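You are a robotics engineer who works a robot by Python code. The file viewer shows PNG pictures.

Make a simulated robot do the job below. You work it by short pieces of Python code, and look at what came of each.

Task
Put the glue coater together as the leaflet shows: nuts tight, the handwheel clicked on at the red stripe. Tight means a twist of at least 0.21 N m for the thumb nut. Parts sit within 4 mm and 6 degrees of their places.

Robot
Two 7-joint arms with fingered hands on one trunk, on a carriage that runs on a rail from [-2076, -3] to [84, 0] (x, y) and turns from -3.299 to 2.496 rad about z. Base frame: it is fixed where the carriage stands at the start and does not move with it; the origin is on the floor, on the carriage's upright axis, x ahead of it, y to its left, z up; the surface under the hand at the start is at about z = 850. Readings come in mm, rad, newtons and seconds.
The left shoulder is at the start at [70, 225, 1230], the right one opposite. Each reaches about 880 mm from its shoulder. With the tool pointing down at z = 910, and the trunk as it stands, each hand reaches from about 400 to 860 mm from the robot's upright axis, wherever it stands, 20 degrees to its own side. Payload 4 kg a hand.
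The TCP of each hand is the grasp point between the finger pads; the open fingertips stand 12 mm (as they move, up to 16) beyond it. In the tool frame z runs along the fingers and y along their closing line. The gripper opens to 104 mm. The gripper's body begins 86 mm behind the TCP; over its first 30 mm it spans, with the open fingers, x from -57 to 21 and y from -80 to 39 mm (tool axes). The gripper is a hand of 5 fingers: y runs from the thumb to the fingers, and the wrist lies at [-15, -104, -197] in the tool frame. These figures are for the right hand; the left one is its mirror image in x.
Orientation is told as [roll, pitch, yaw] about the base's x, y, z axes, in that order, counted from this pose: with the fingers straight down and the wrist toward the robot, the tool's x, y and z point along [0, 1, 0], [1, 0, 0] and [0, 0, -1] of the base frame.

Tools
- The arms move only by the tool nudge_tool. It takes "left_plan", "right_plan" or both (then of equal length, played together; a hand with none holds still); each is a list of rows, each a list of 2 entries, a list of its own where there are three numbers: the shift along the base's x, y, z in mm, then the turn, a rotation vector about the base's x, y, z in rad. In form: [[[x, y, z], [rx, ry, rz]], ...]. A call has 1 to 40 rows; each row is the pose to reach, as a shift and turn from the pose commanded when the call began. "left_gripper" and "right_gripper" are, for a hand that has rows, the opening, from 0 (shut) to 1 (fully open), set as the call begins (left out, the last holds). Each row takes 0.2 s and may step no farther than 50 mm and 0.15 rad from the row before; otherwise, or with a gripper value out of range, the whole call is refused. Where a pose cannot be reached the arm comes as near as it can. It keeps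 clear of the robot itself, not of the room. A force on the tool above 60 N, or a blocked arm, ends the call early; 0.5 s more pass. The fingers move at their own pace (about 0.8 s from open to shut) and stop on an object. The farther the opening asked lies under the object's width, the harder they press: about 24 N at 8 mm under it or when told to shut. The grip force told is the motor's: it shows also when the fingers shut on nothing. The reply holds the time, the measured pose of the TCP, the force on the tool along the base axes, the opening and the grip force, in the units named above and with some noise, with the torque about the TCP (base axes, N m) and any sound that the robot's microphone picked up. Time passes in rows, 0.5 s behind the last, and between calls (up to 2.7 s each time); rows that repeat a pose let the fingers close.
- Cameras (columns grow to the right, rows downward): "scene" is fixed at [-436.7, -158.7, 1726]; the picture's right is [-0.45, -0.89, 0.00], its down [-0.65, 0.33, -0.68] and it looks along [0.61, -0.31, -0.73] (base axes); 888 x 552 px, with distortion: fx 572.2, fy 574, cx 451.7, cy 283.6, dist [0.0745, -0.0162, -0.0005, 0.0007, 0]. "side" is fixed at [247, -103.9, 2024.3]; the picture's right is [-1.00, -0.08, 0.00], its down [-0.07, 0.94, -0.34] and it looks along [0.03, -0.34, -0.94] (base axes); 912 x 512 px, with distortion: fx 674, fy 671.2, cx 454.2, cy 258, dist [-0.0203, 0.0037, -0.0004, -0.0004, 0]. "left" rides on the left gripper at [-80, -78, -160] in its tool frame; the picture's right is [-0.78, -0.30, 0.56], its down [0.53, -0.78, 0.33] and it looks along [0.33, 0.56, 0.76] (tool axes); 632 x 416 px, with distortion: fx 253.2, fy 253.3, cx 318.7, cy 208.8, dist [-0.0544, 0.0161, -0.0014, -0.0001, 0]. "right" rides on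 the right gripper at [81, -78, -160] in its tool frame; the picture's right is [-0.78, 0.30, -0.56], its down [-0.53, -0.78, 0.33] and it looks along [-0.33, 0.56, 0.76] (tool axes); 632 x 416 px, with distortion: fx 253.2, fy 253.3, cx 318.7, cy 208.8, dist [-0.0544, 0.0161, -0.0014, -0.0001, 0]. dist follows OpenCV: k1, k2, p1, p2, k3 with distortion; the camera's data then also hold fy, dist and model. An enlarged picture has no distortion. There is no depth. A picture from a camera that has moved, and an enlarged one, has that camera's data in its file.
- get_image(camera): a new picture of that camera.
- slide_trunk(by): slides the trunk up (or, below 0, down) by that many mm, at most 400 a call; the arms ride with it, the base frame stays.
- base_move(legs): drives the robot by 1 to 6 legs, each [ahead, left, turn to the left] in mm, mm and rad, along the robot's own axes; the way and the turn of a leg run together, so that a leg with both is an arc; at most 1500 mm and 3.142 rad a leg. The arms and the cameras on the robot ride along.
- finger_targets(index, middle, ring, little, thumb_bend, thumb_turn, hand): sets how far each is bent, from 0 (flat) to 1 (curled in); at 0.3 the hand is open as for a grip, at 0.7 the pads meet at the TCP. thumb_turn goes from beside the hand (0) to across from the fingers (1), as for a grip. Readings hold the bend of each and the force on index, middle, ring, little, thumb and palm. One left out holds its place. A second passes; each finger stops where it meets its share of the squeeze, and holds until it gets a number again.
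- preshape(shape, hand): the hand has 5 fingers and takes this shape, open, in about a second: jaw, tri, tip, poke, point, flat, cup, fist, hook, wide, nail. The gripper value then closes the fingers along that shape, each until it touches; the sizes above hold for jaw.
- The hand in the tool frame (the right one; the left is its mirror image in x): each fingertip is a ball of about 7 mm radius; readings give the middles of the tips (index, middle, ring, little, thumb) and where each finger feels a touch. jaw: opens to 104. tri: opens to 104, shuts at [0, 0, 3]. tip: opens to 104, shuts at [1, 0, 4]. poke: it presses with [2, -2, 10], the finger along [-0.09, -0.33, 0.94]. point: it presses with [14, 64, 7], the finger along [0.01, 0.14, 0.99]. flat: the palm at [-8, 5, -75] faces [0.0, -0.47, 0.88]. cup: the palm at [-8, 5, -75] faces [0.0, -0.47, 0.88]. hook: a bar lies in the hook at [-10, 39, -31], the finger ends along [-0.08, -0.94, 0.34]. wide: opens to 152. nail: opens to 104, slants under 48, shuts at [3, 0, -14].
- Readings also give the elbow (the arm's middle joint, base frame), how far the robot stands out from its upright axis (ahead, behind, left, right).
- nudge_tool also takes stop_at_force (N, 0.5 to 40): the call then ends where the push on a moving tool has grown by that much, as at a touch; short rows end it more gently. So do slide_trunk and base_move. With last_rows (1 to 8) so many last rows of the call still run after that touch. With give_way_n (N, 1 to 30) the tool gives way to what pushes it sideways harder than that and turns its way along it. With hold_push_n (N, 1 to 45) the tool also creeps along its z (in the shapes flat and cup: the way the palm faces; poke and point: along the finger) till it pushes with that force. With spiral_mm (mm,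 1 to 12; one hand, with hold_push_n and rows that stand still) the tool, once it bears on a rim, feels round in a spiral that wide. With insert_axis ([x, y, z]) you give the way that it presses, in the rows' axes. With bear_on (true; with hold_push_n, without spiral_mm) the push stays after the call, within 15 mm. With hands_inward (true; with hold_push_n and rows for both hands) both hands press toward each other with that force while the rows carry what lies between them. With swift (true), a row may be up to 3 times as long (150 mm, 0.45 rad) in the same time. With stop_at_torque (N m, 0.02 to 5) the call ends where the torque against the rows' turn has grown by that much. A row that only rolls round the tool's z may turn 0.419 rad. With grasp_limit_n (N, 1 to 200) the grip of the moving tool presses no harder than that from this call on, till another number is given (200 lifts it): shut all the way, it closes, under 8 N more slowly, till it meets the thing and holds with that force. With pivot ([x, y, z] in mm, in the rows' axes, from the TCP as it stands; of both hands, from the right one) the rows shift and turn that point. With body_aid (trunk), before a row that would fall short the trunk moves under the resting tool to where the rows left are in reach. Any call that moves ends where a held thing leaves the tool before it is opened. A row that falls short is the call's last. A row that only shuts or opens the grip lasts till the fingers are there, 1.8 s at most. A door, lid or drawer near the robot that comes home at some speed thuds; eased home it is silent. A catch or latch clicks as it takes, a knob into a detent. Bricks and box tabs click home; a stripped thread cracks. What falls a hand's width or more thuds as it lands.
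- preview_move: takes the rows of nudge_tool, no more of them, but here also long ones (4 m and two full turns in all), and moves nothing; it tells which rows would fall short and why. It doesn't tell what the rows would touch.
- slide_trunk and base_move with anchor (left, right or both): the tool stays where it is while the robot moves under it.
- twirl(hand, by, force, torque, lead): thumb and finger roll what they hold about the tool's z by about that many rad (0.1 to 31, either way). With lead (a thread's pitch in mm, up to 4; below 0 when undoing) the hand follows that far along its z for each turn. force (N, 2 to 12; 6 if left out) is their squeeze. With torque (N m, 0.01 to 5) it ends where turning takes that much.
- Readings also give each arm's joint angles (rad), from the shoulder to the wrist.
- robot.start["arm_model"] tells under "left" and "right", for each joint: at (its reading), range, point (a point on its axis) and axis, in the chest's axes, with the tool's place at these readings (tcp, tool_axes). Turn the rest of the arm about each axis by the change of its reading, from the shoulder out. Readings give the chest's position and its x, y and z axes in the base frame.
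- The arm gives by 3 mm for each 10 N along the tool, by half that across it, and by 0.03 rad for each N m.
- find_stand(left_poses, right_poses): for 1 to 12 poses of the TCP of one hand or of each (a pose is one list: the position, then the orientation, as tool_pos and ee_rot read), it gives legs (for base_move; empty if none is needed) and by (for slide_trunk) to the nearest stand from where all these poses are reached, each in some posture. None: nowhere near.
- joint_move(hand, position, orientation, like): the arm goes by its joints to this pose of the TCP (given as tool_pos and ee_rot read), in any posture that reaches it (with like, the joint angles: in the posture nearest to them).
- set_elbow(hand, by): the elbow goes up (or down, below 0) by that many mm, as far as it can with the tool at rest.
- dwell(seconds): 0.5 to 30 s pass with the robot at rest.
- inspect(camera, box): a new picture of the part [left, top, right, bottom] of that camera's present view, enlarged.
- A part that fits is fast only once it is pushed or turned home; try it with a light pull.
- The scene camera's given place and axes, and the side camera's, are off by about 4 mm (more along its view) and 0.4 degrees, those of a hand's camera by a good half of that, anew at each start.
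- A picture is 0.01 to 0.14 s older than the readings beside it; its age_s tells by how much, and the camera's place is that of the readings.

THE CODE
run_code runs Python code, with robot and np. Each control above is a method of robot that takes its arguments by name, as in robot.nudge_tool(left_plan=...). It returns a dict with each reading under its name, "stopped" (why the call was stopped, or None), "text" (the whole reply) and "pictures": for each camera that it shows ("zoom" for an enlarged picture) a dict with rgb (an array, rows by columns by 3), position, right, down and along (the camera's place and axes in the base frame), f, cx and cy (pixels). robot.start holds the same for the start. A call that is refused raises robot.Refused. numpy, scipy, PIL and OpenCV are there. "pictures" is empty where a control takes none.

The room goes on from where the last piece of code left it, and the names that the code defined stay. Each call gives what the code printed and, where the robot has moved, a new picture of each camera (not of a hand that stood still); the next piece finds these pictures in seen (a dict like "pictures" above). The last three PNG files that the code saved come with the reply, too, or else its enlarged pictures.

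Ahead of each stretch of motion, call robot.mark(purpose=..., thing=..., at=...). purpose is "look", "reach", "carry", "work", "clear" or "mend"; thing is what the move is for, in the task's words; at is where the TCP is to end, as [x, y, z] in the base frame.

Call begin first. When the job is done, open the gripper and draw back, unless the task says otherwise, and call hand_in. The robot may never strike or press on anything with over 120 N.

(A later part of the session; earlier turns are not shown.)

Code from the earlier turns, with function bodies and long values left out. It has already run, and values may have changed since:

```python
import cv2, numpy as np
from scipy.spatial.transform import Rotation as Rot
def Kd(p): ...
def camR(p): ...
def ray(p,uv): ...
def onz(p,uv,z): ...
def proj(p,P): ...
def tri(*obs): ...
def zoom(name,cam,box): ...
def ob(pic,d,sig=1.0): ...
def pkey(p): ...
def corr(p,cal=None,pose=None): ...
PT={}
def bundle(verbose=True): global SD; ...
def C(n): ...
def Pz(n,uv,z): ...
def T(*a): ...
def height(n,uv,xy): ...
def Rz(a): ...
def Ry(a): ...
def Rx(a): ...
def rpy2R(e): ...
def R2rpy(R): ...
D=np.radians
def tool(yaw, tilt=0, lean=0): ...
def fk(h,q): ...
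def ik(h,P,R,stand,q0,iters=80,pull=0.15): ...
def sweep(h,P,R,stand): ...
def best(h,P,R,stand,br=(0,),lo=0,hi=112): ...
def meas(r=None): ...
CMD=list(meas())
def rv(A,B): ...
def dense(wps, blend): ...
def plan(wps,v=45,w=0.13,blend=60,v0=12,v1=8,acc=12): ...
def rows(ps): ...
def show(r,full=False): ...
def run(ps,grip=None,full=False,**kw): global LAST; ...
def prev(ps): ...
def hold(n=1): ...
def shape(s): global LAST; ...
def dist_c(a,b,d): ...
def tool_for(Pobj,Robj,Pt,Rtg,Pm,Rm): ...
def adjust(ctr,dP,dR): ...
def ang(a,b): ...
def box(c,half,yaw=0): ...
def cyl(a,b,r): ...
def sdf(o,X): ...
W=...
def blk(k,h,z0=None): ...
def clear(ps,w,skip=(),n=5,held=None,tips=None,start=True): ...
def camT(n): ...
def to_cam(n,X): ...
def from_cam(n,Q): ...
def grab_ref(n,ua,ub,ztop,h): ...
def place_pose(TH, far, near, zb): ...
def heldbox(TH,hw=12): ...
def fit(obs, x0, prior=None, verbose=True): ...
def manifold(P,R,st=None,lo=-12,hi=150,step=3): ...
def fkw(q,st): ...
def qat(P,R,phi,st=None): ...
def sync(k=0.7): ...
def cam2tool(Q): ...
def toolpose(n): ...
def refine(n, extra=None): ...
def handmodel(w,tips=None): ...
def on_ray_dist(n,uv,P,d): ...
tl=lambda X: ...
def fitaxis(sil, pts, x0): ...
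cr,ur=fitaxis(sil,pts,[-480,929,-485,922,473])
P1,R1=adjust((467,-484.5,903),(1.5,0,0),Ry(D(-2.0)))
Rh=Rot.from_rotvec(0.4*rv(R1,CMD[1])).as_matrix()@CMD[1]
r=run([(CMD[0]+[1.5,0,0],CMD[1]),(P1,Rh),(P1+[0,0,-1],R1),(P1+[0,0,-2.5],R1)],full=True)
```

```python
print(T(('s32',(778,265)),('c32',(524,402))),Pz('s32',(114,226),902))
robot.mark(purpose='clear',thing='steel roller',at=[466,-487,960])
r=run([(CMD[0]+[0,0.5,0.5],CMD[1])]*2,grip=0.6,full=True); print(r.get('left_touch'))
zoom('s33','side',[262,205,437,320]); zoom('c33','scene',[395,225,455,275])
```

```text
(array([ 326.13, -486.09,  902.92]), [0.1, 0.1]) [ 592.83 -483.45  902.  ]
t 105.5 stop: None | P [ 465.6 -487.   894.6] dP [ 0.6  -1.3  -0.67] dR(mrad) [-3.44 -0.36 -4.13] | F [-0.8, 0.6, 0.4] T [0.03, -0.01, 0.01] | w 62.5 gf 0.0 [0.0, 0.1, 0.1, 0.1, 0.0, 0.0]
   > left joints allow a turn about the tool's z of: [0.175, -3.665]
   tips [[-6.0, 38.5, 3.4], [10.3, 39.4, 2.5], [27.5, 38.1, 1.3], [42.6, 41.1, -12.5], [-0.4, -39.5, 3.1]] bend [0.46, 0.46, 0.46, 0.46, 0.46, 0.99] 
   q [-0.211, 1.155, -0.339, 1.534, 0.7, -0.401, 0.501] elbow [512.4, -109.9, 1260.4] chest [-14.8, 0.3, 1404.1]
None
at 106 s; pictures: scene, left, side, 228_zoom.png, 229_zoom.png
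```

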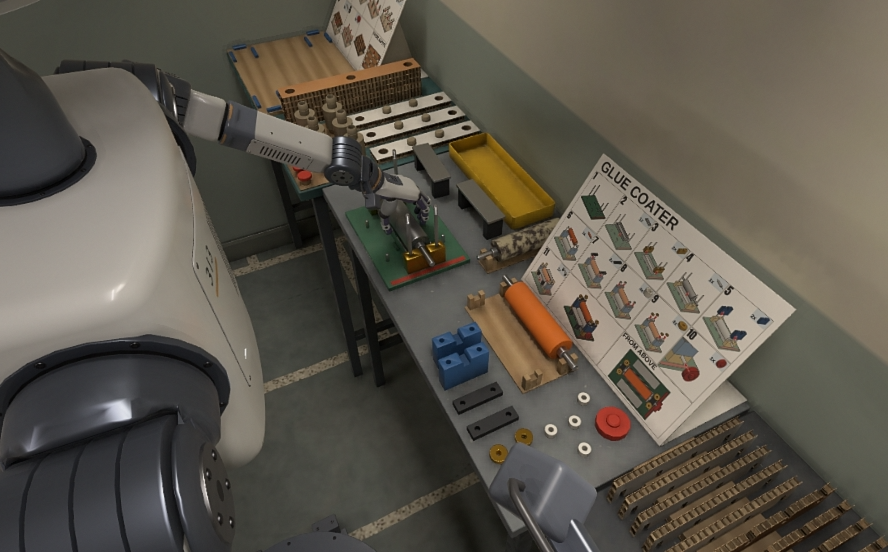

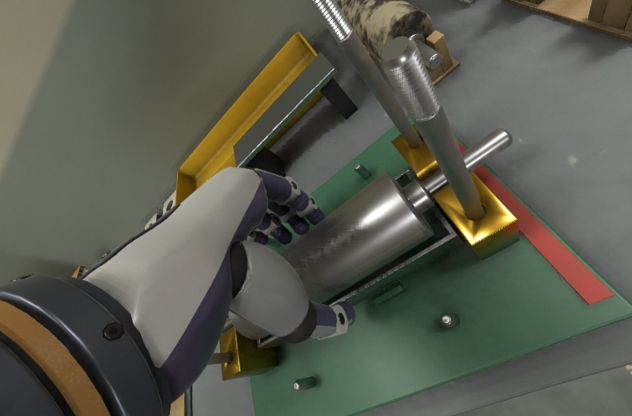

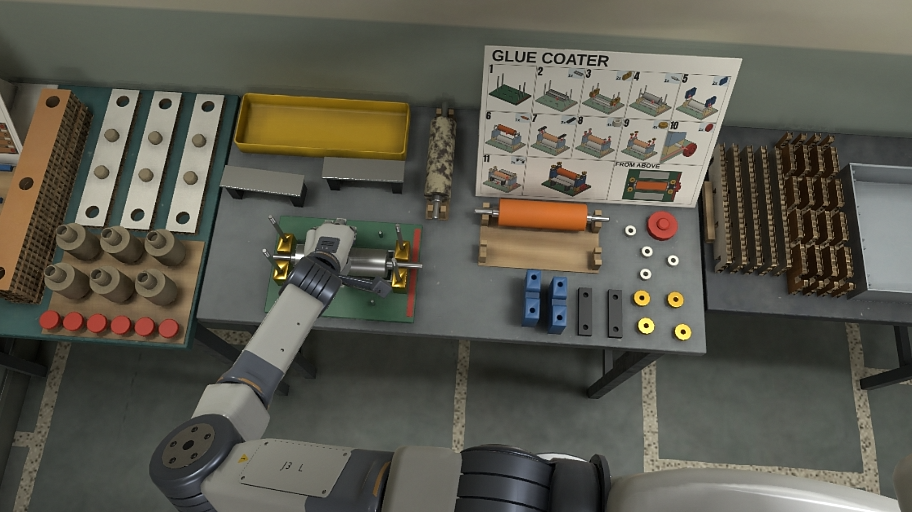

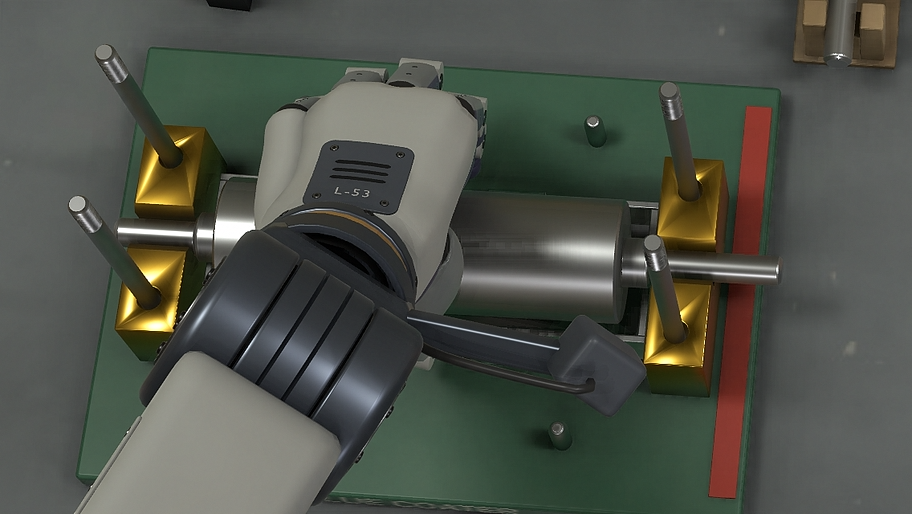

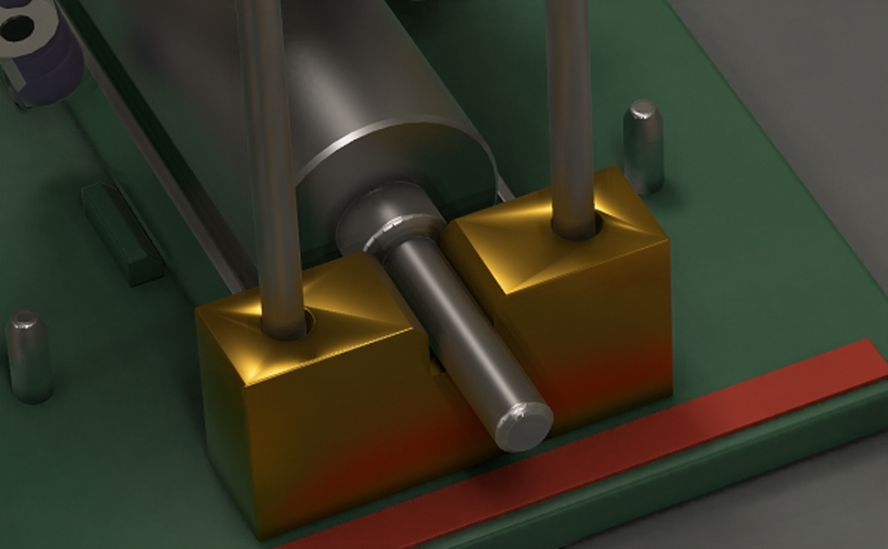

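```python
SE=T(('s33',(779,270)),('c33',(525,427)))[0]; print(SE,Pz('s33',(118,231),SE[2]))
W['steel']=cyl((389,-484.6,896),(549,-484.6,896),25); W['steelS']=cyl((326,-484.6,896),(593,-484.6,896),6.5)
for tilt in (-12,0,8,14):
    for d in (4,7):
        R=tool(-90,tilt); print(tilt,d,end=' '); clear([(np.array([364.3-2.5,-484.6+1,969.1-d]),R)],88,start=False,n=3)
sync()
cb=(PT['b1a']+PT['b1b'])/2; Rb1=tool(ang('b1b','b1a'),8); Gb=np.array([cb[0]-2.8,cb[1],914.9-5.5]); print(Gb,ang('b1b','b1a'))
P0=CMD[0].copy()
ps=plan([((P0[0],P0[1],1055),CMD[1],55),((Gb[0],Gb[1],1055),None,70),(Gb+[0,0,75],Rb1,20),(Gb,Rb1)],v0=10,v1=4,acc=8)
clear(ps,100); prev(ps)
```

```text
[ 326.   -486.1   896.55] [ 592.56 -483.3   896.55]
-12 4 clearance: studD -2.9 index0 r1 | studC 3.5 thumb1 r1 | y1 47.1 middle2 r1
-12 7 clearance: studD -3.3 index0 r1 | studC 1.4 thumb1 r1 | y1 44.2 middle2 r1
0 4 clearance: studD 2.1 index0 r1 | studC 3.1 thumb1 r1 | y1 49.3 middle2 r1
0 7 clearance: studC 1.0 thumb1 r1 | studD 2.1 index0 r1 | y1 46.3 middle2 r1
8 4 clearance: studC 5.4 thumb1 r1 | studD 7.3 index0 r1 | y1 48.8 index2 r1
8 7 clearance: studC 3.6 thumb1 r1 | studD 6.1 middle0 r1 | y1 45.8 index2 r1
14 4 clearance: studC 8.2 thumb1 r1 | studD 8.7 ring0 r1 | y1 48.3 index2 r1
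14 7 clearance: studC 6.8 thumb1 r1 | studD 7.2 ring0 r1 | y1 45.3 index2 r1
[ 126.29 -442.72  909.4 ] -90.92588364383859
clearance: b1 1.4 index1 r19 | tray 19.8 thumb3 r1 | base 20.2 thumb3 r1 | b2 20.8 index1 r19 | steel 21.9 index1 r1
19 rows: every row is in reach
at 106 s; pictures: scene, side
```

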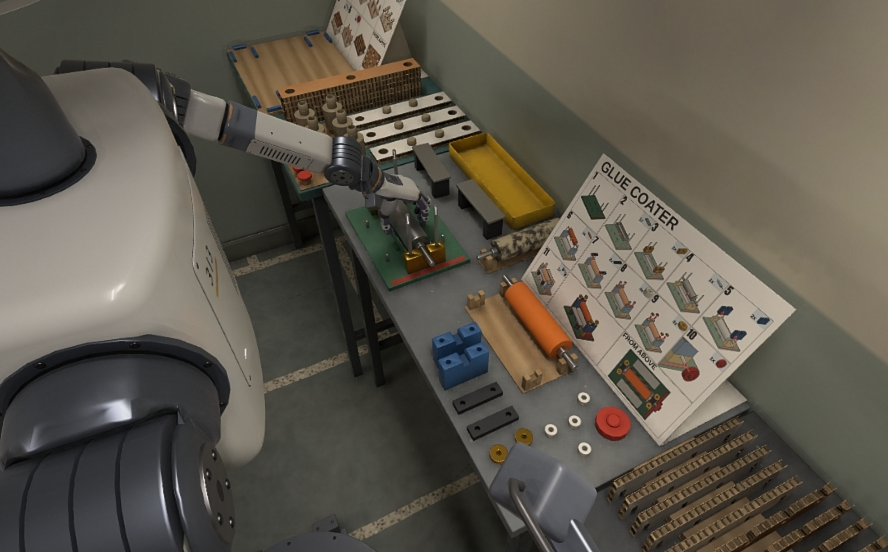

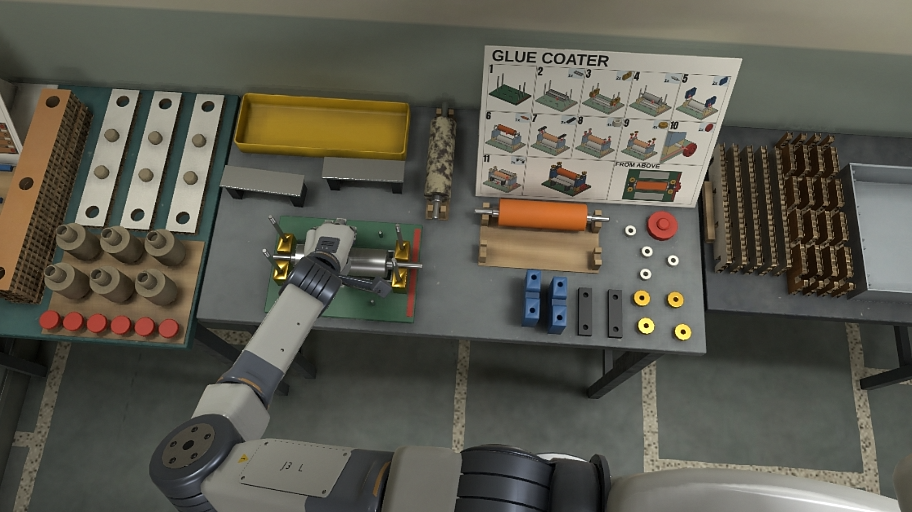

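```python
Rb1=tool(ang('b1b','b1a'),10); Gb=np.array([cb[0]-3.0,cb[1]+0.3,914.9-5.5])
robot.mark(purpose='reach',thing='blue block',at=[float(a) for a in Gb])
ps=plan([((P0[0],P0[1],1055),CMD[1],55),((Gb[0],Gb[1],1055),None,70),(Gb+[0,0,75],Rb1,20),(Gb,Rb1)],v0=10,v1=3,acc=7)
r=run(ps,grip=1.0,full=True); print(r.get('left_touch'))
zoom('l34','left',[250,180,420,345]); print(proj(C('l34'),[PT['b1b'],PT['b1a'],PT['b2b']]),toolpose('l34')[0])
```

```text
t 110.2 stop: None | P [ 126.  -444.8  909. ] dP [-0.09 -2.38 -0.4 ] dR(mrad) [-1.99  0.56  3.96] | F [-0.4, 0.4, -0.2] T [0.0, 0.0, 0.02] | w 98.5 gf 0.0 [0.0, 0.1, 0.1, 0.0, 0.1, 0.0]
   > left joints allow a turn about the tool's z of: [4.363, -1.571]
   tips [[-6.1, 59.0, 2.7], [11.0, 58.5, 3.7], [27.3, 60.4, 0.6], [42.9, 57.5, -19.6], [0.0, -60.5, 1.3]] bend [0.3, 0.3, 0.3, 0.31, 0.34, 0.97] 
   q [0.143, 0.592, -0.855, 1.972, -0.145, -1.377, 0.997] elbow [376.9, -160.0, 1116.8] chest [-14.6, 1.4, 1402.4]
None
[[238.56 119.43]
 [294.97 297.29]
 [349.25  58.13]] [ 125.36 -442.13  910.23]
at 110 s; pictures: scene, left, side, 234_zoom.png
```

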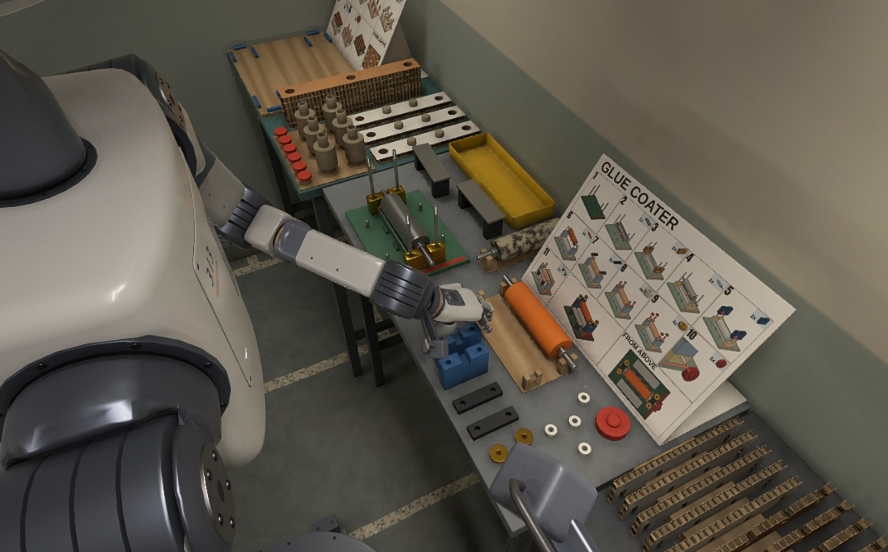

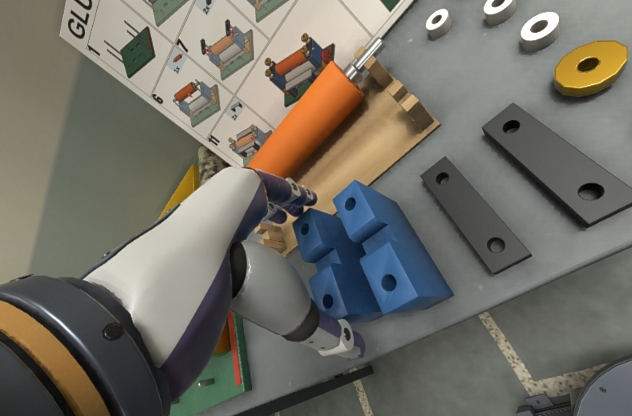

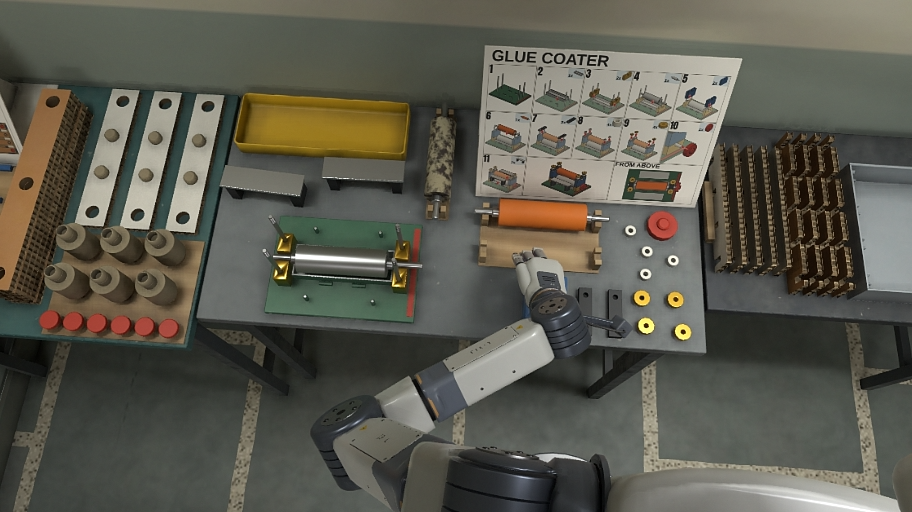

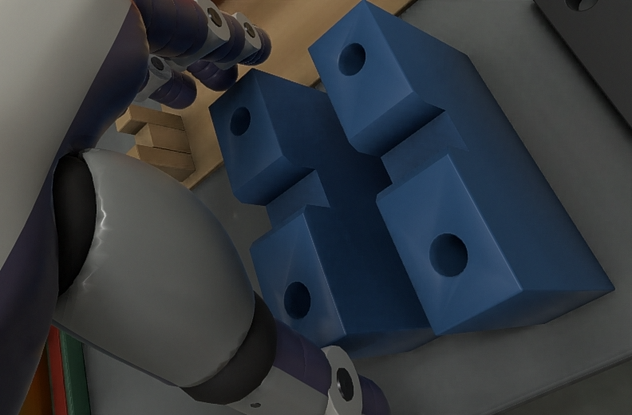

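```python
r=run([(CMD[0]+[0.4,0.5,0],CMD[1])]*2,grip=0.70,full=True); print(r.get('left_touch'))
zoom('l35','left',[250,180,420,345]); print(proj(C('l35'),[PT['b1b'],PT['b1a'],PT['b2b'],PT['b2a']]))
zoom('l35b','left',[410,90,632,270])
```

```text
t 111.4 stop: None | P [ 127.2 -443.5  908.6] dP [ 0.71 -1.58 -0.8 ] dR(mrad) [0.04 2.53 3.96] | F [-0.3, -0.2, 0.0] T [0.07, 0.02, 0.04] | w 86.6 gf 24.1 [13.3, 8.2, 0.0, 0.0, 22.1, 0.1]
   > left joints allow a turn about the tool's z of: [4.363, -1.571]
   tips [[-6.1, 49.6, 4.0], [10.8, 50.2, 4.2], [27.1, 45.6, -0.5], [42.5, 45.7, -14.0], [-0.4, -48.1, 4.3]] bend [0.37, 0.37, 0.41, 0.43, 0.37, 0.98] 
   q [0.14, 0.595, -0.853, 1.974, -0.143, -1.377, 0.997] elbow [375.3, -162.8, 1115.6] chest [-14.4, 1.4, 1402.4]
[[-7.0, 45.2, 0.9], [10.9, 45.1, 4.5], None, None, [-0.8, -42.9, 0.1]]
[[238.49 117.24]
 [295.45 296.16]
 [350.22  55.29]
 [446.31 250.49]]
at 111 s; pictures: scene, left, side, 237_zoom.png, 238_zoom.png
```

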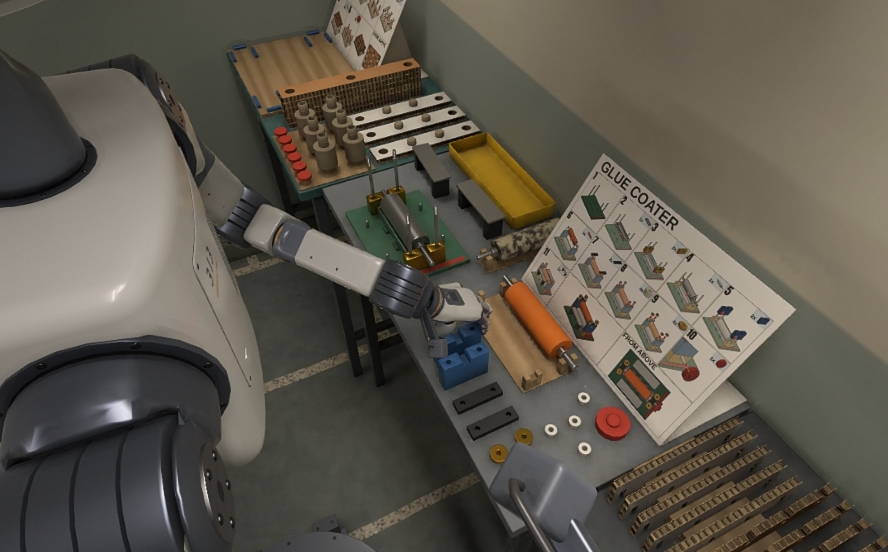

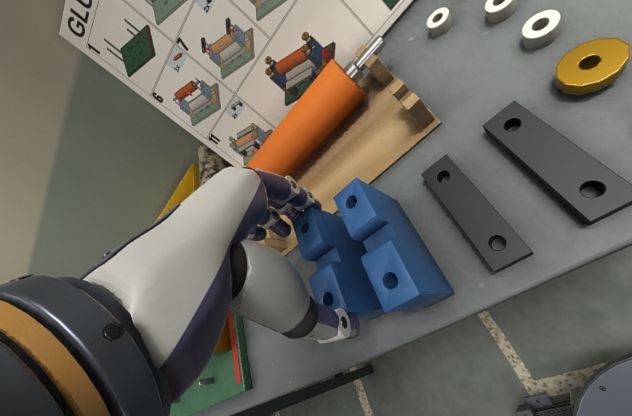

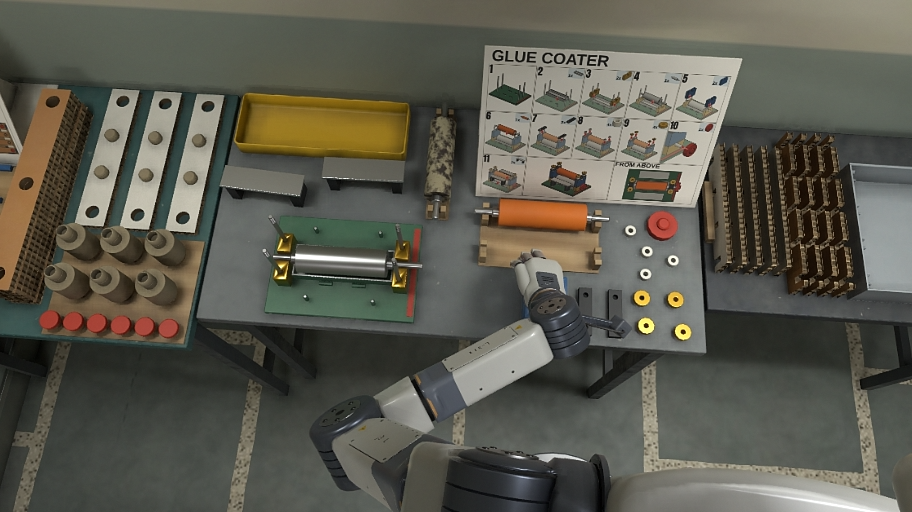

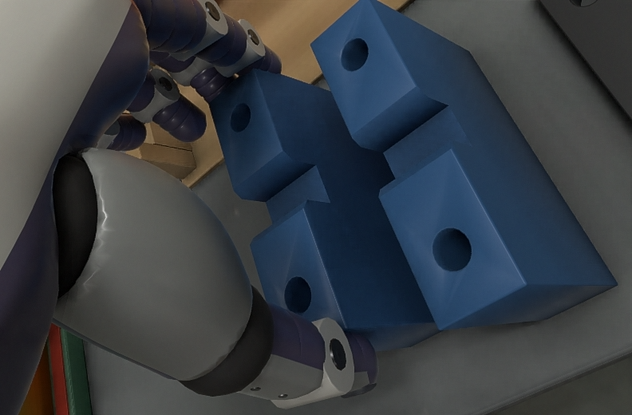

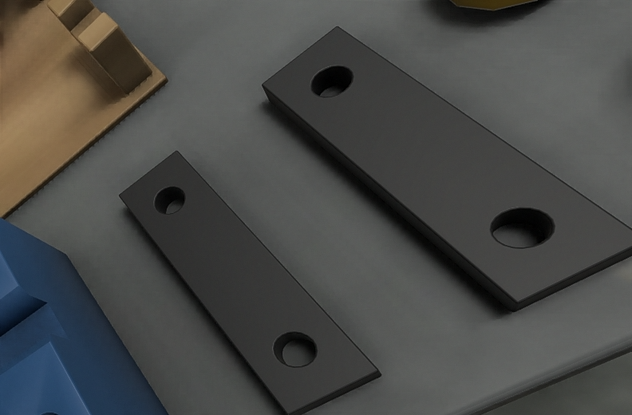

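```python
ob('l35',{'b2b':(355,54),'b2a':(452,249)},1.0); ob('l35b',{'p1b':(170,200),'p1a':(295,349),'p2b':(332,81),'p2a':(522,229)},1.0); refine('l35')
QH,XH=grab_ref('l35',(240.5,117),(298,295.5),914.9,64.6); TH=cam2tool(QH); print(TH)
CMD[0],CMD[1]=toolpose('l35'); print(CMD[0])
Pq,Rq=place_pose(TH,PT['Bt'],PT['At'],1010.2+8); print(Pq,np.degrees(R2rpy(Rq)))
W.pop('b1',None); P0=CMD[0].copy()
ps=plan([(P0+[0,0,50],CMD[1],35),((250,-480,1100),None,80),((Pq[0],Pq[1],1104),Rq,22),(Pq,Rq)],v0=7,v1=4,acc=9)
clear(ps,86,held=heldbox(TH),skip=('bench',)); prev(ps+[(Pq-[0,0,d],Rq) for d in range(8,121,8)])
```

```text
pose corr [-1.06  0.29  0.3  -0.41 -0.73 -0.21] res [0.4 0.4 0.2 0.4 0.5 0.9]
holes [ 129.39 -472.93  914.9 ] [ 130.19 -412.93  914.9 ] spacing 60.00483124565578
[[  3.    30.37  -4.78]
 [  3.05 -29.63  -4.75]
 [ -8.06  30.4   58.86]
 [ -8.01 -29.61  58.9 ]]
[ 127.63 -442.53  909.69]
[ 571.96 -483.97 1077.59] [  9.86   0.02 -89.58]
clearance: studB 7.8 HELD r17 | studA 7.9 HELD r17 | board 16.9 HELD r1 | b2 19.7 index1 r1 | studC 31.4 HELD r10
32 rows: every row is in reach
at 111 s; pictures: scene, side
```

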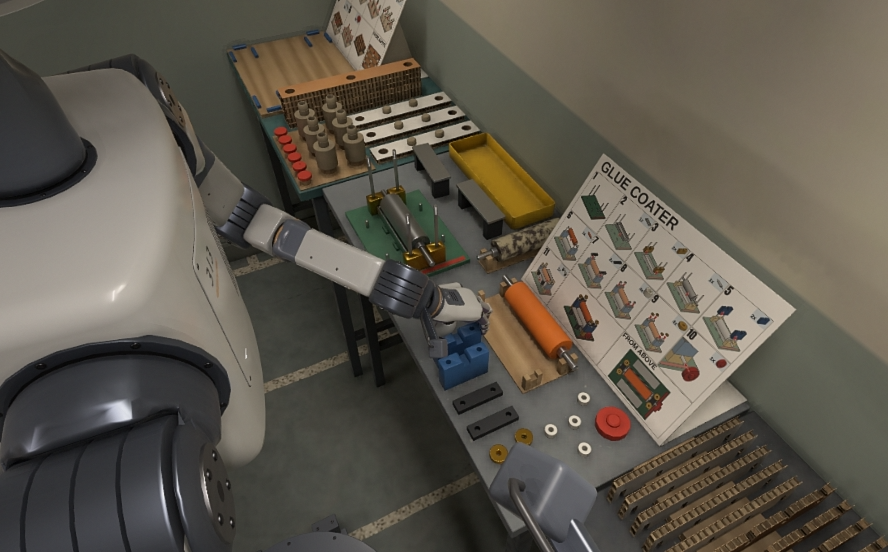

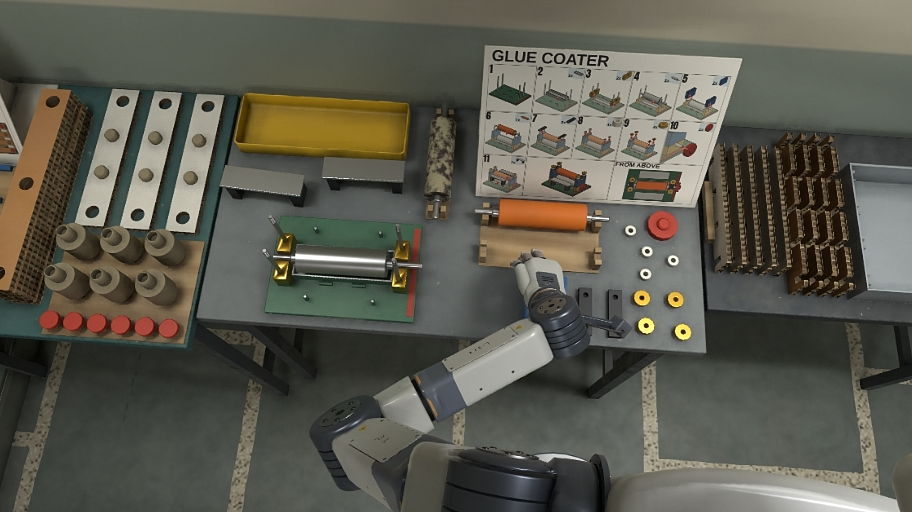

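```python
robot.mark(purpose='carry',thing='blue block',at=[572,-484,964])
r=run(ps,full=True)
zoom('l36','left',[250,180,420,345]); zoom('c36','scene',[325,90,445,200]); zoom('s36','side',[210,175,320,285])
print(proj(C('l36'),from_cam('l36',QH)),proj(C('l36'),[PT['Bt'],PT['At'],PT['pinB'],PT['pinD']]))
```

```text
t 115.4 stop: None | P [ 572.  -483.3 1077.7] dP [0.04 0.67 0.11] dR(mrad) [-4.35 -4.86 -0.52] | F [-0.1, -0.9, -1.1] T [-0.01, 0.05, 0.03] | w 86.5 gf 23.7 [13.0, 8.3, 0.0, 0.1, 21.3, 0.0]
   > left joints allow a turn about the tool's z of: [1.571, -2.967]
   tips [[-6.1, 49.6, 4.0], [10.8, 50.2, 4.2], [27.1, 45.6, -0.5], [42.5, 45.7, -14.0], [-0.5, -46.2, 3.1]] bend [0.37, 0.37, 0.41, 0.43, 0.37, 0.99] 
   q [-0.271, 1.96, -0.606, 1.684, 0.812, -0.105, 1.044] elbow [514.0, -168.5, 1513.1] chest [-14.5, 1.4, 1402.6]
[[240.5  117.  ]
 [298.   295.5 ]
 [356.75 147.18]
 [420.36 293.43]] [[370.24 148.75]
 [434.08 291.17]
 [542.63  86.03]
 [769.87 -62.82]]
at 115 s; pictures: scene, left, side, 243_zoom.png, 244_zoom.png, 245_zoom.png
```

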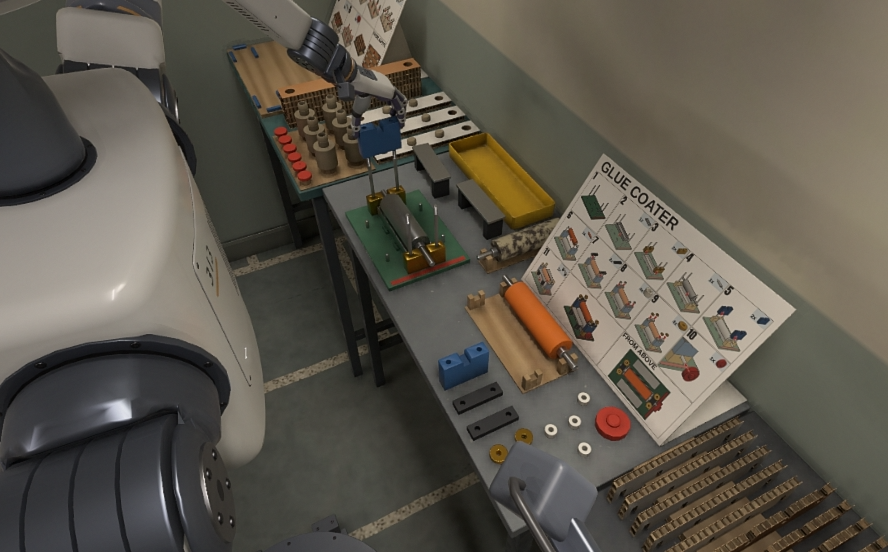

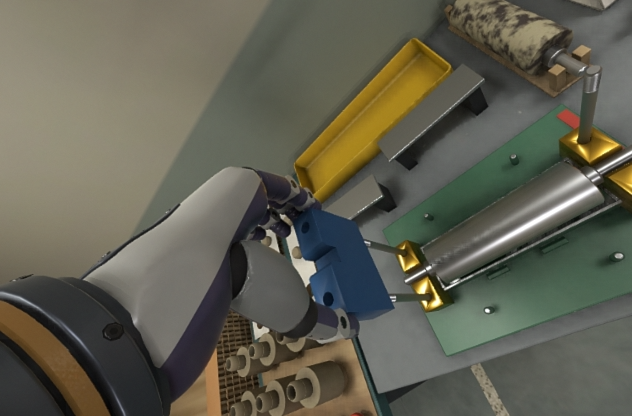

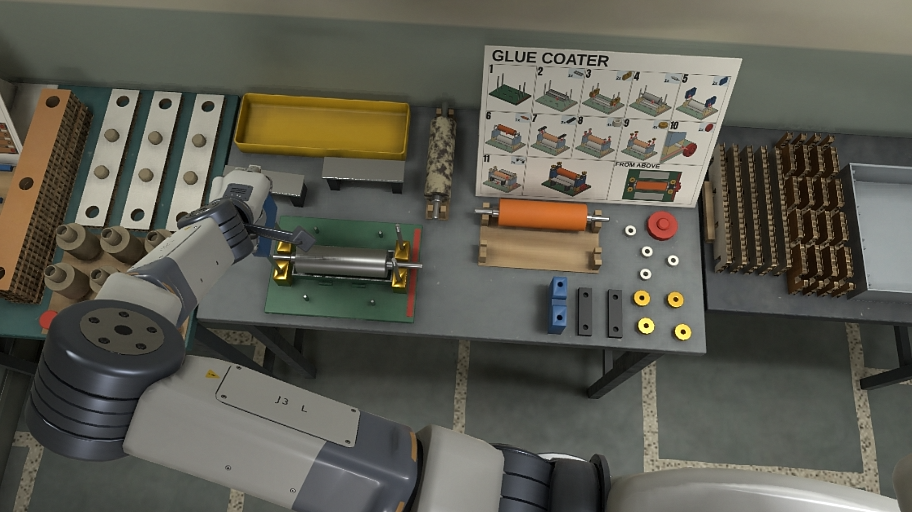

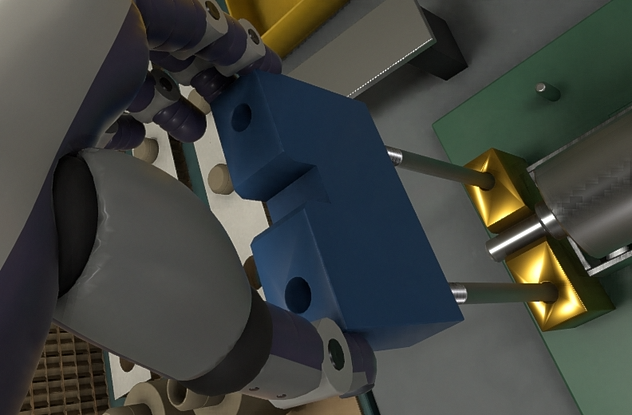

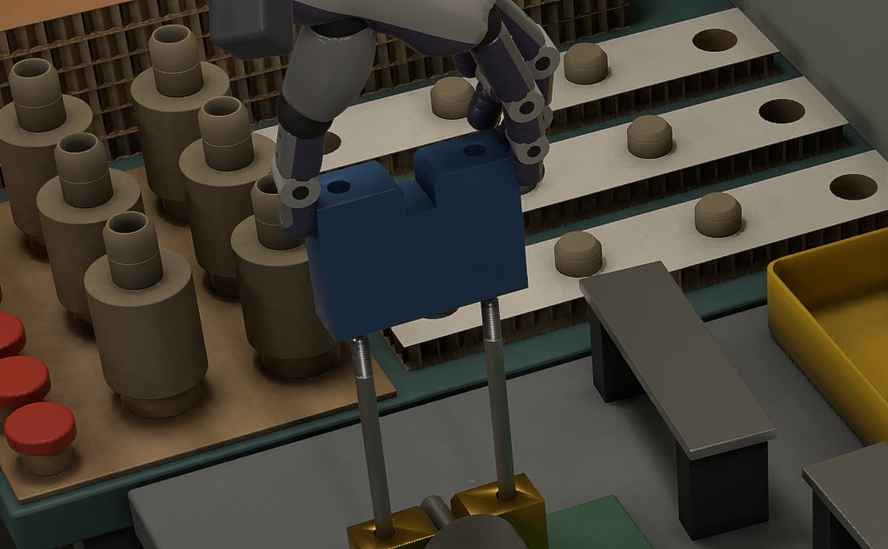

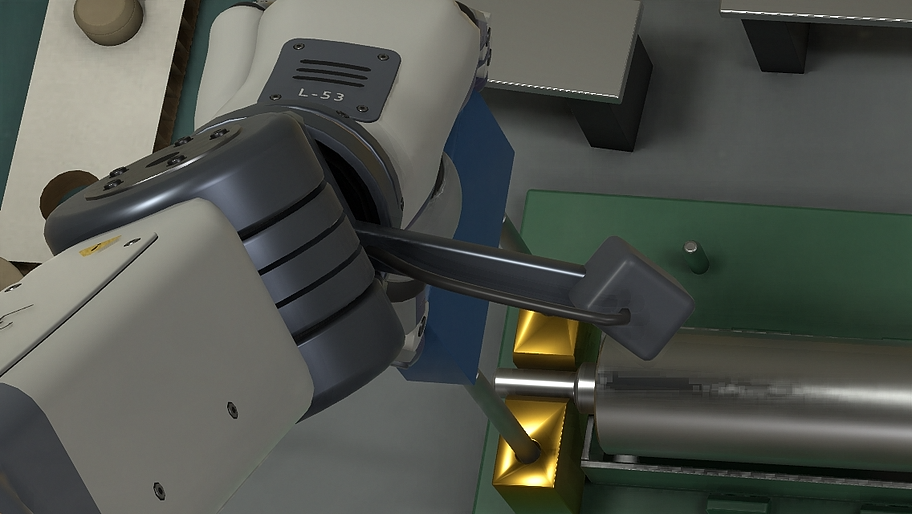

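```python
ob('l36',{'pinB':(541,88),'cB':(432,124)},1.0); refine('l36')
obs=[('l36',(0,-30,0),(241,117.5)),('l36',(0,30,0),(298,295.5)),('l36',(-12,-44,-64.6),(362,102)),('l36',(-12,44,-64.6),(464,320)),
('c36',(0,30,0),(338,187)),('c36',(0,-30,0),(475,150)),('c36',(-12,44,-64.6),(337,341)),('c36',(-12,-44,-64.6),(527,287)),
('s36',(-12,-44,-64.6),(514,153)),('s36',(-12,44,-64.6),(474,384))]
Pb,Rb=fit(obs,(np.array([574,-485,1082.]),np.eye(3)))
print([Pb+Rb@np.array([0,s,-64.6]) for s in(30,-30)],PT['At'],PT['Bt']); print(from_cam('l36',QH))
print(proj(C('l36'),[PT['At']-[0,0,20],PT['Bt']-[0,0,20]]),proj(C('c36'),[PT['At']-[0,0,20],PT['Bt']-[0,0,20]]))
```

```text
pose corr [ 0.56 -0.22 -0.16  0.13  0.84 -0.26] res [1.1 1.4]
fit [ 574.17 -483.8  1082.32] rpy [-0.67 -1.12  0.05] res [0.8 0.6 2.1 0.7 0.7 1.3 2.2 1.4 2.2 1.6]
[array([ 575.41, -454.56, 1017.38]), array([ 575.45, -514.55, 1018.09])] [ 573.94 -454.33 1010.14] [ 574.32 -514.32 1010.16]
[[ 573.95 -513.46 1083.05]
 [ 573.72 -453.46 1082.73]
 [ 574.26 -513.81 1018.46]
 [ 574.04 -453.8  1018.13]]
[[459.01 291.53]
 [395.31 156.43]] [[364.15 373.99]
 [492.97 336.71]]
at 115 s; pictures: none, as the robot has not moved
```

```python
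def slide(P1,R1,dist,force,first=2):
    ds=[first]+list(np.arange(first+5,dist-6,5.))+[dist-5,dist-2.5,dist,dist+2]
    ps=[(P1+[0,0,-d],R1) for d in ds]; prev(ps); return ps
P1,R1=adjust((574.8,-484.2,1018),(-0.7,0,0),Ry(D(0.5))@Rx(D(0.4)))
ps=slide(P1,R1,113.5,7)
r=run(ps,stop_at_force=7,full=True); print(r.get('left_touch'))
zoom('c37','scene',[335,135,455,245]); zoom('l37','left',[250,180,420,345])
```

```text
26 rows: every row is in reach
t 121.0 stop: None | P [ 570.8 -483.8  963.5] dP [-0.98  0.59  1.39] dR(mrad) [-10.41  -2.58  -0.47] | F [1.8, 0.3, 3.7] T [-0.09, -0.02, 0.03] | w 86.5 gf 24.7 [12.7, 7.7, 0.0, 0.1, 20.7, 0.0]
   > left joints allow a turn about the tool's z of: [0.349, -0.524]
   tips [[-6.1, 49.6, 4.0], [11.1, 49.0, 3.5], [27.1, 45.6, -0.5], [42.5, 45.7, -14.0], [1.1, -47.7, 3.7]] bend [0.38, 0.37, 0.41, 0.43, 0.37, 0.99] 
   q [-1.176, 1.702, 0.278, 1.478, 0.403, -0.141, 1.269] elbow [534.8, -173.5, 1407.3] chest [-14.3, -0.4, 1404.9]
[[-5.8, 45.3, 2.1], [10.4, 45.4, 4.5], None, None, [1.6, -42.5, 0.1]]
at 121 s; pictures: scene, left, side, 249_zoom.png, 250_zoom.png
```

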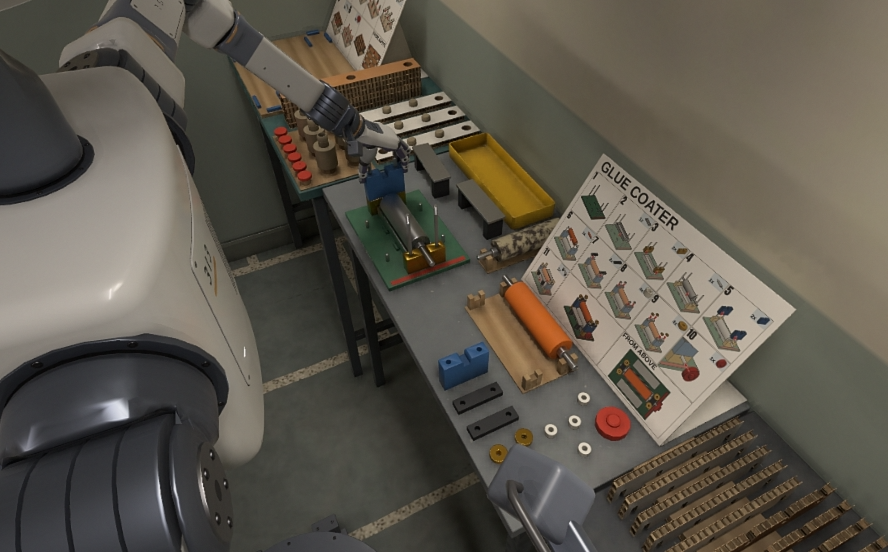

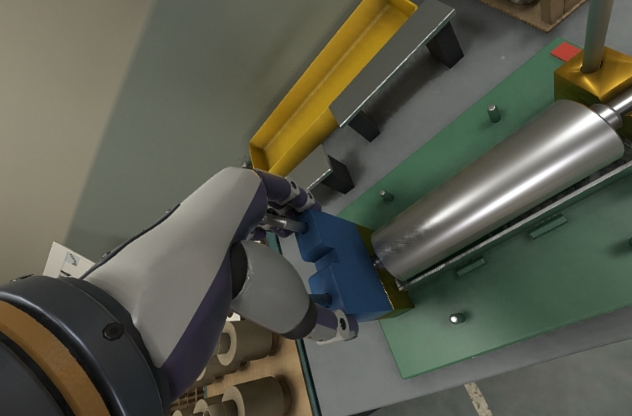

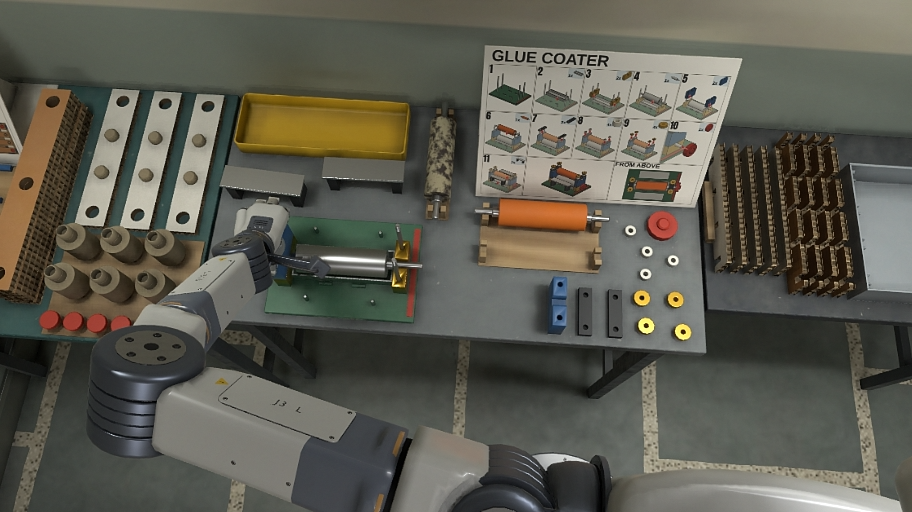

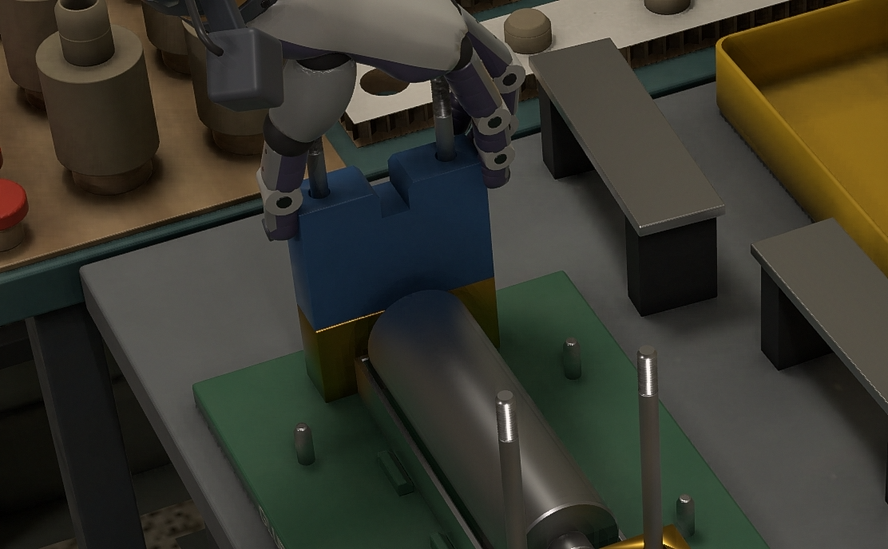

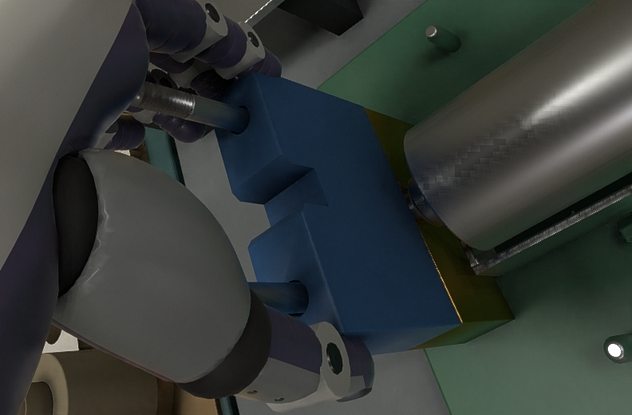

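```python
W['b1']=box((574.1,-484.3,904.5+32.3),(44,12,32.3),90)
CMD[0]=CMD[0]+[-0.5,0.3,0]
cb=(PT['b2a']+PT['b2b'])/2; Rb2=tool(ang('b2b','b2a'),10); Gb=np.array([cb[0]-2.6,cb[1]+1.0,914.9-5.5])
robot.mark(purpose='reach',thing='blue block',at=[float(a) for a in Gb])
P0=CMD[0].copy()
ps=[(P0+[0,0,1],CMD[1])]+plan([((P0[0],P0[1],1050),CMD[1],28),((Gb[0],Gb[1],1050),None,80),(Gb+[0,0,70],Rb2,20),(Gb,Rb2)],v0=8,v1=3,acc=8)
clear(ps,102); prev(ps)
r=run(ps,grip=1.0,full=True); print(r.get('left_touch'))
zoom('l38','left',[250,180,420,345]); print(proj(C('l38'),[PT['b2b'],PT['b2a']]),toolpose('l38')[0])
```

```text
clearance: b2 0.8 index1 r22 | b1 1.2 index1 r1 | studA 5.0 thumb1 r1 | studB 7.6 middle0 r1 | studD 27.3 index2 r10
22 rows: every row is in reach
t 125.9 stop: None | P [  79.9 -431.7  909.8] dP [-0.32  0.2   0.4 ] dR(mrad) [-3.   -0.47  1.55] | F [0.5, -0.1, 1.2] T [-0.04, 0.03, -0.01] | w 96.6 gf 0.1 [1.1, 0.1, 0.1, 0.1, 0.0, 0.0]
   > left joints allow a turn about the tool's z of: [4.538, -1.396]
   tips [[-6.2, 56.6, 3.9], [11.2, 59.1, 5.0], [27.2, 59.1, 1.4], [43.2, 57.6, -20.1], [0.2, -59.3, 0.9]] bend [0.32, 0.3, 0.3, 0.29, 0.35, 0.97] 
   q [0.192, 0.49, -0.955, 1.946, -0.211, -1.477, 1.051] elbow [343.7, -176.0, 1103.3] chest [-14.1, 0.5, 1403.3]
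[[-7.0, 45.1, -5.5], None, None, None, None]
[[237.37 118.09]
 [293.37 294.69]] [  78.66 -431.47  910.38]
at 127 s; pictures: scene, left, side, 254_zoom.png
```

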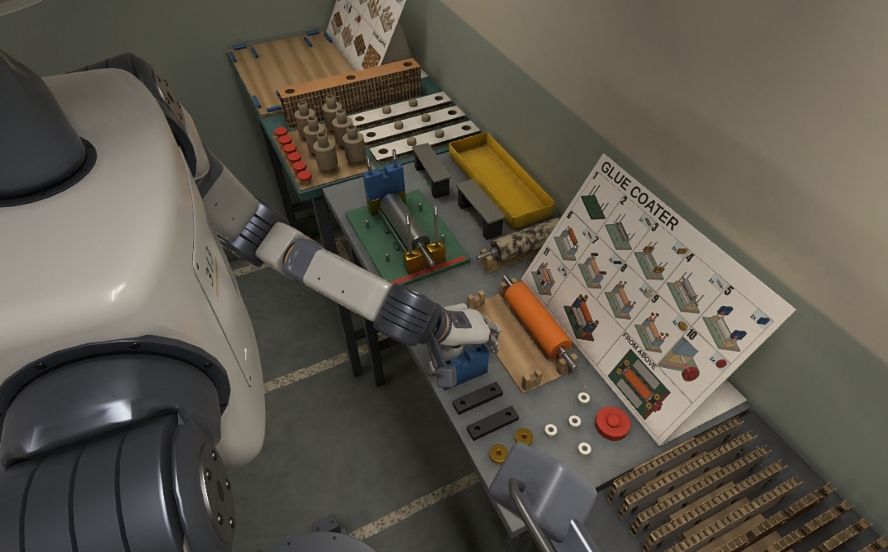

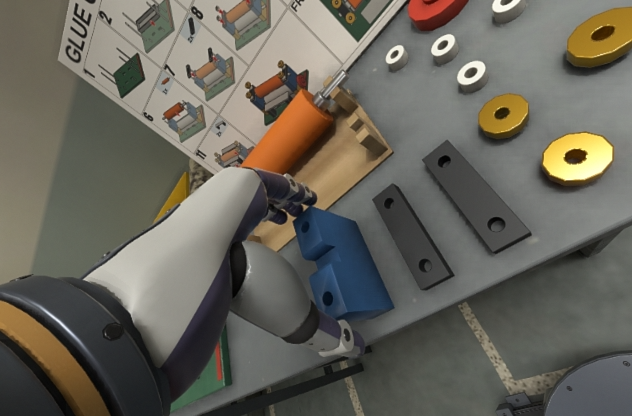

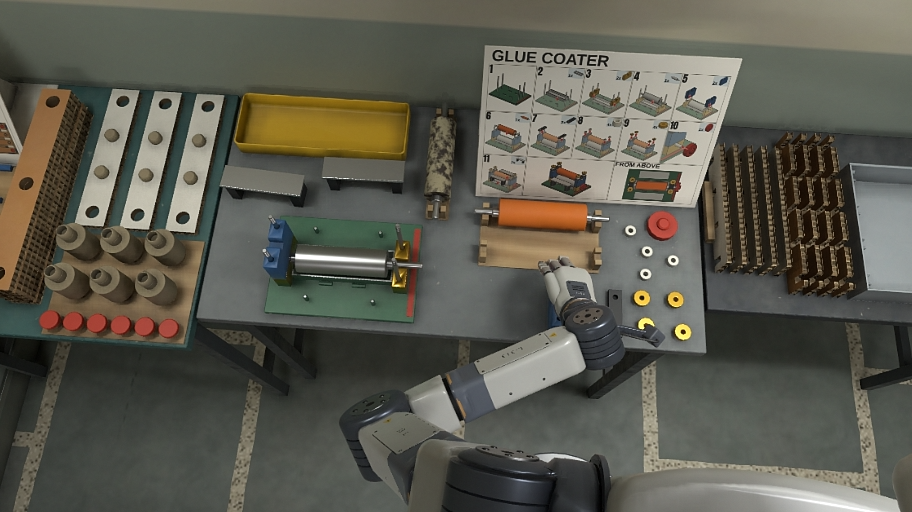

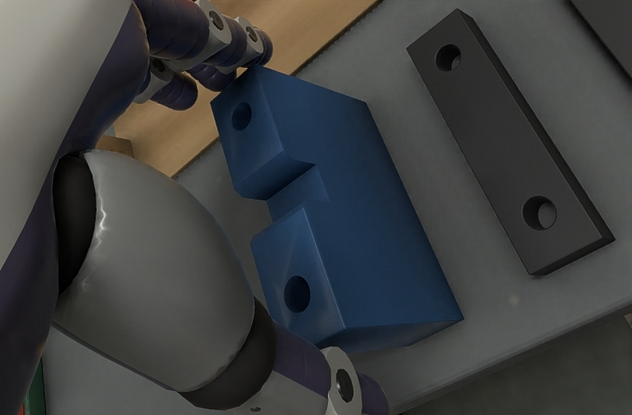

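```python
r=run([(CMD[0]+[0,-0.6,0],CMD[1])]*2,grip=0.70,full=True); print(r.get('left_touch'))
zoom('l39','left',[250,180,420,345]); print(proj(C('l39'),[PT['b2b'],PT['b2a'],PT['p1b'],PT['p1a']]))
```

```text
t 129.8 stop: None | P [  78.7 -433.4  908.5] dP [-1.52 -0.9  -0.9 ] dR(mrad) [-3.   -0.47  1.55] | F [1.1, 0.0, 0.4] T [-0.02, -0.01, -0.03] | w 87.4 gf 23.6 [14.8, 6.6, 0.0, 0.0, 21.6, 0.0]
   > left joints allow a turn about the tool's z of: [4.538, -1.396]
   tips [[-6.4, 49.9, 3.9], [12.7, 50.7, 3.3], [27.5, 45.1, 0.0], [42.8, 46.9, -14.7], [0.1, -46.8, 3.7]] bend [0.37, 0.36, 0.41, 0.41, 0.37, 0.99] 
   q [0.195, 0.487, -0.955, 1.941, -0.208, -1.475, 1.049] elbow [341.5, -175.7, 1101.2] chest [-13.9, 0.4, 1403.2]
[[-5.8, 46.5, 1.9], [12.4, 46.6, 4.1], None, None, [-1.6, -42.3, -1.7]]
[[237.07 119.27]
 [293.6  298.66]
 [447.44  61.94]
 [539.45 219.4 ]]
at 130 s; pictures: scene, left, side, 257_zoom.png
```

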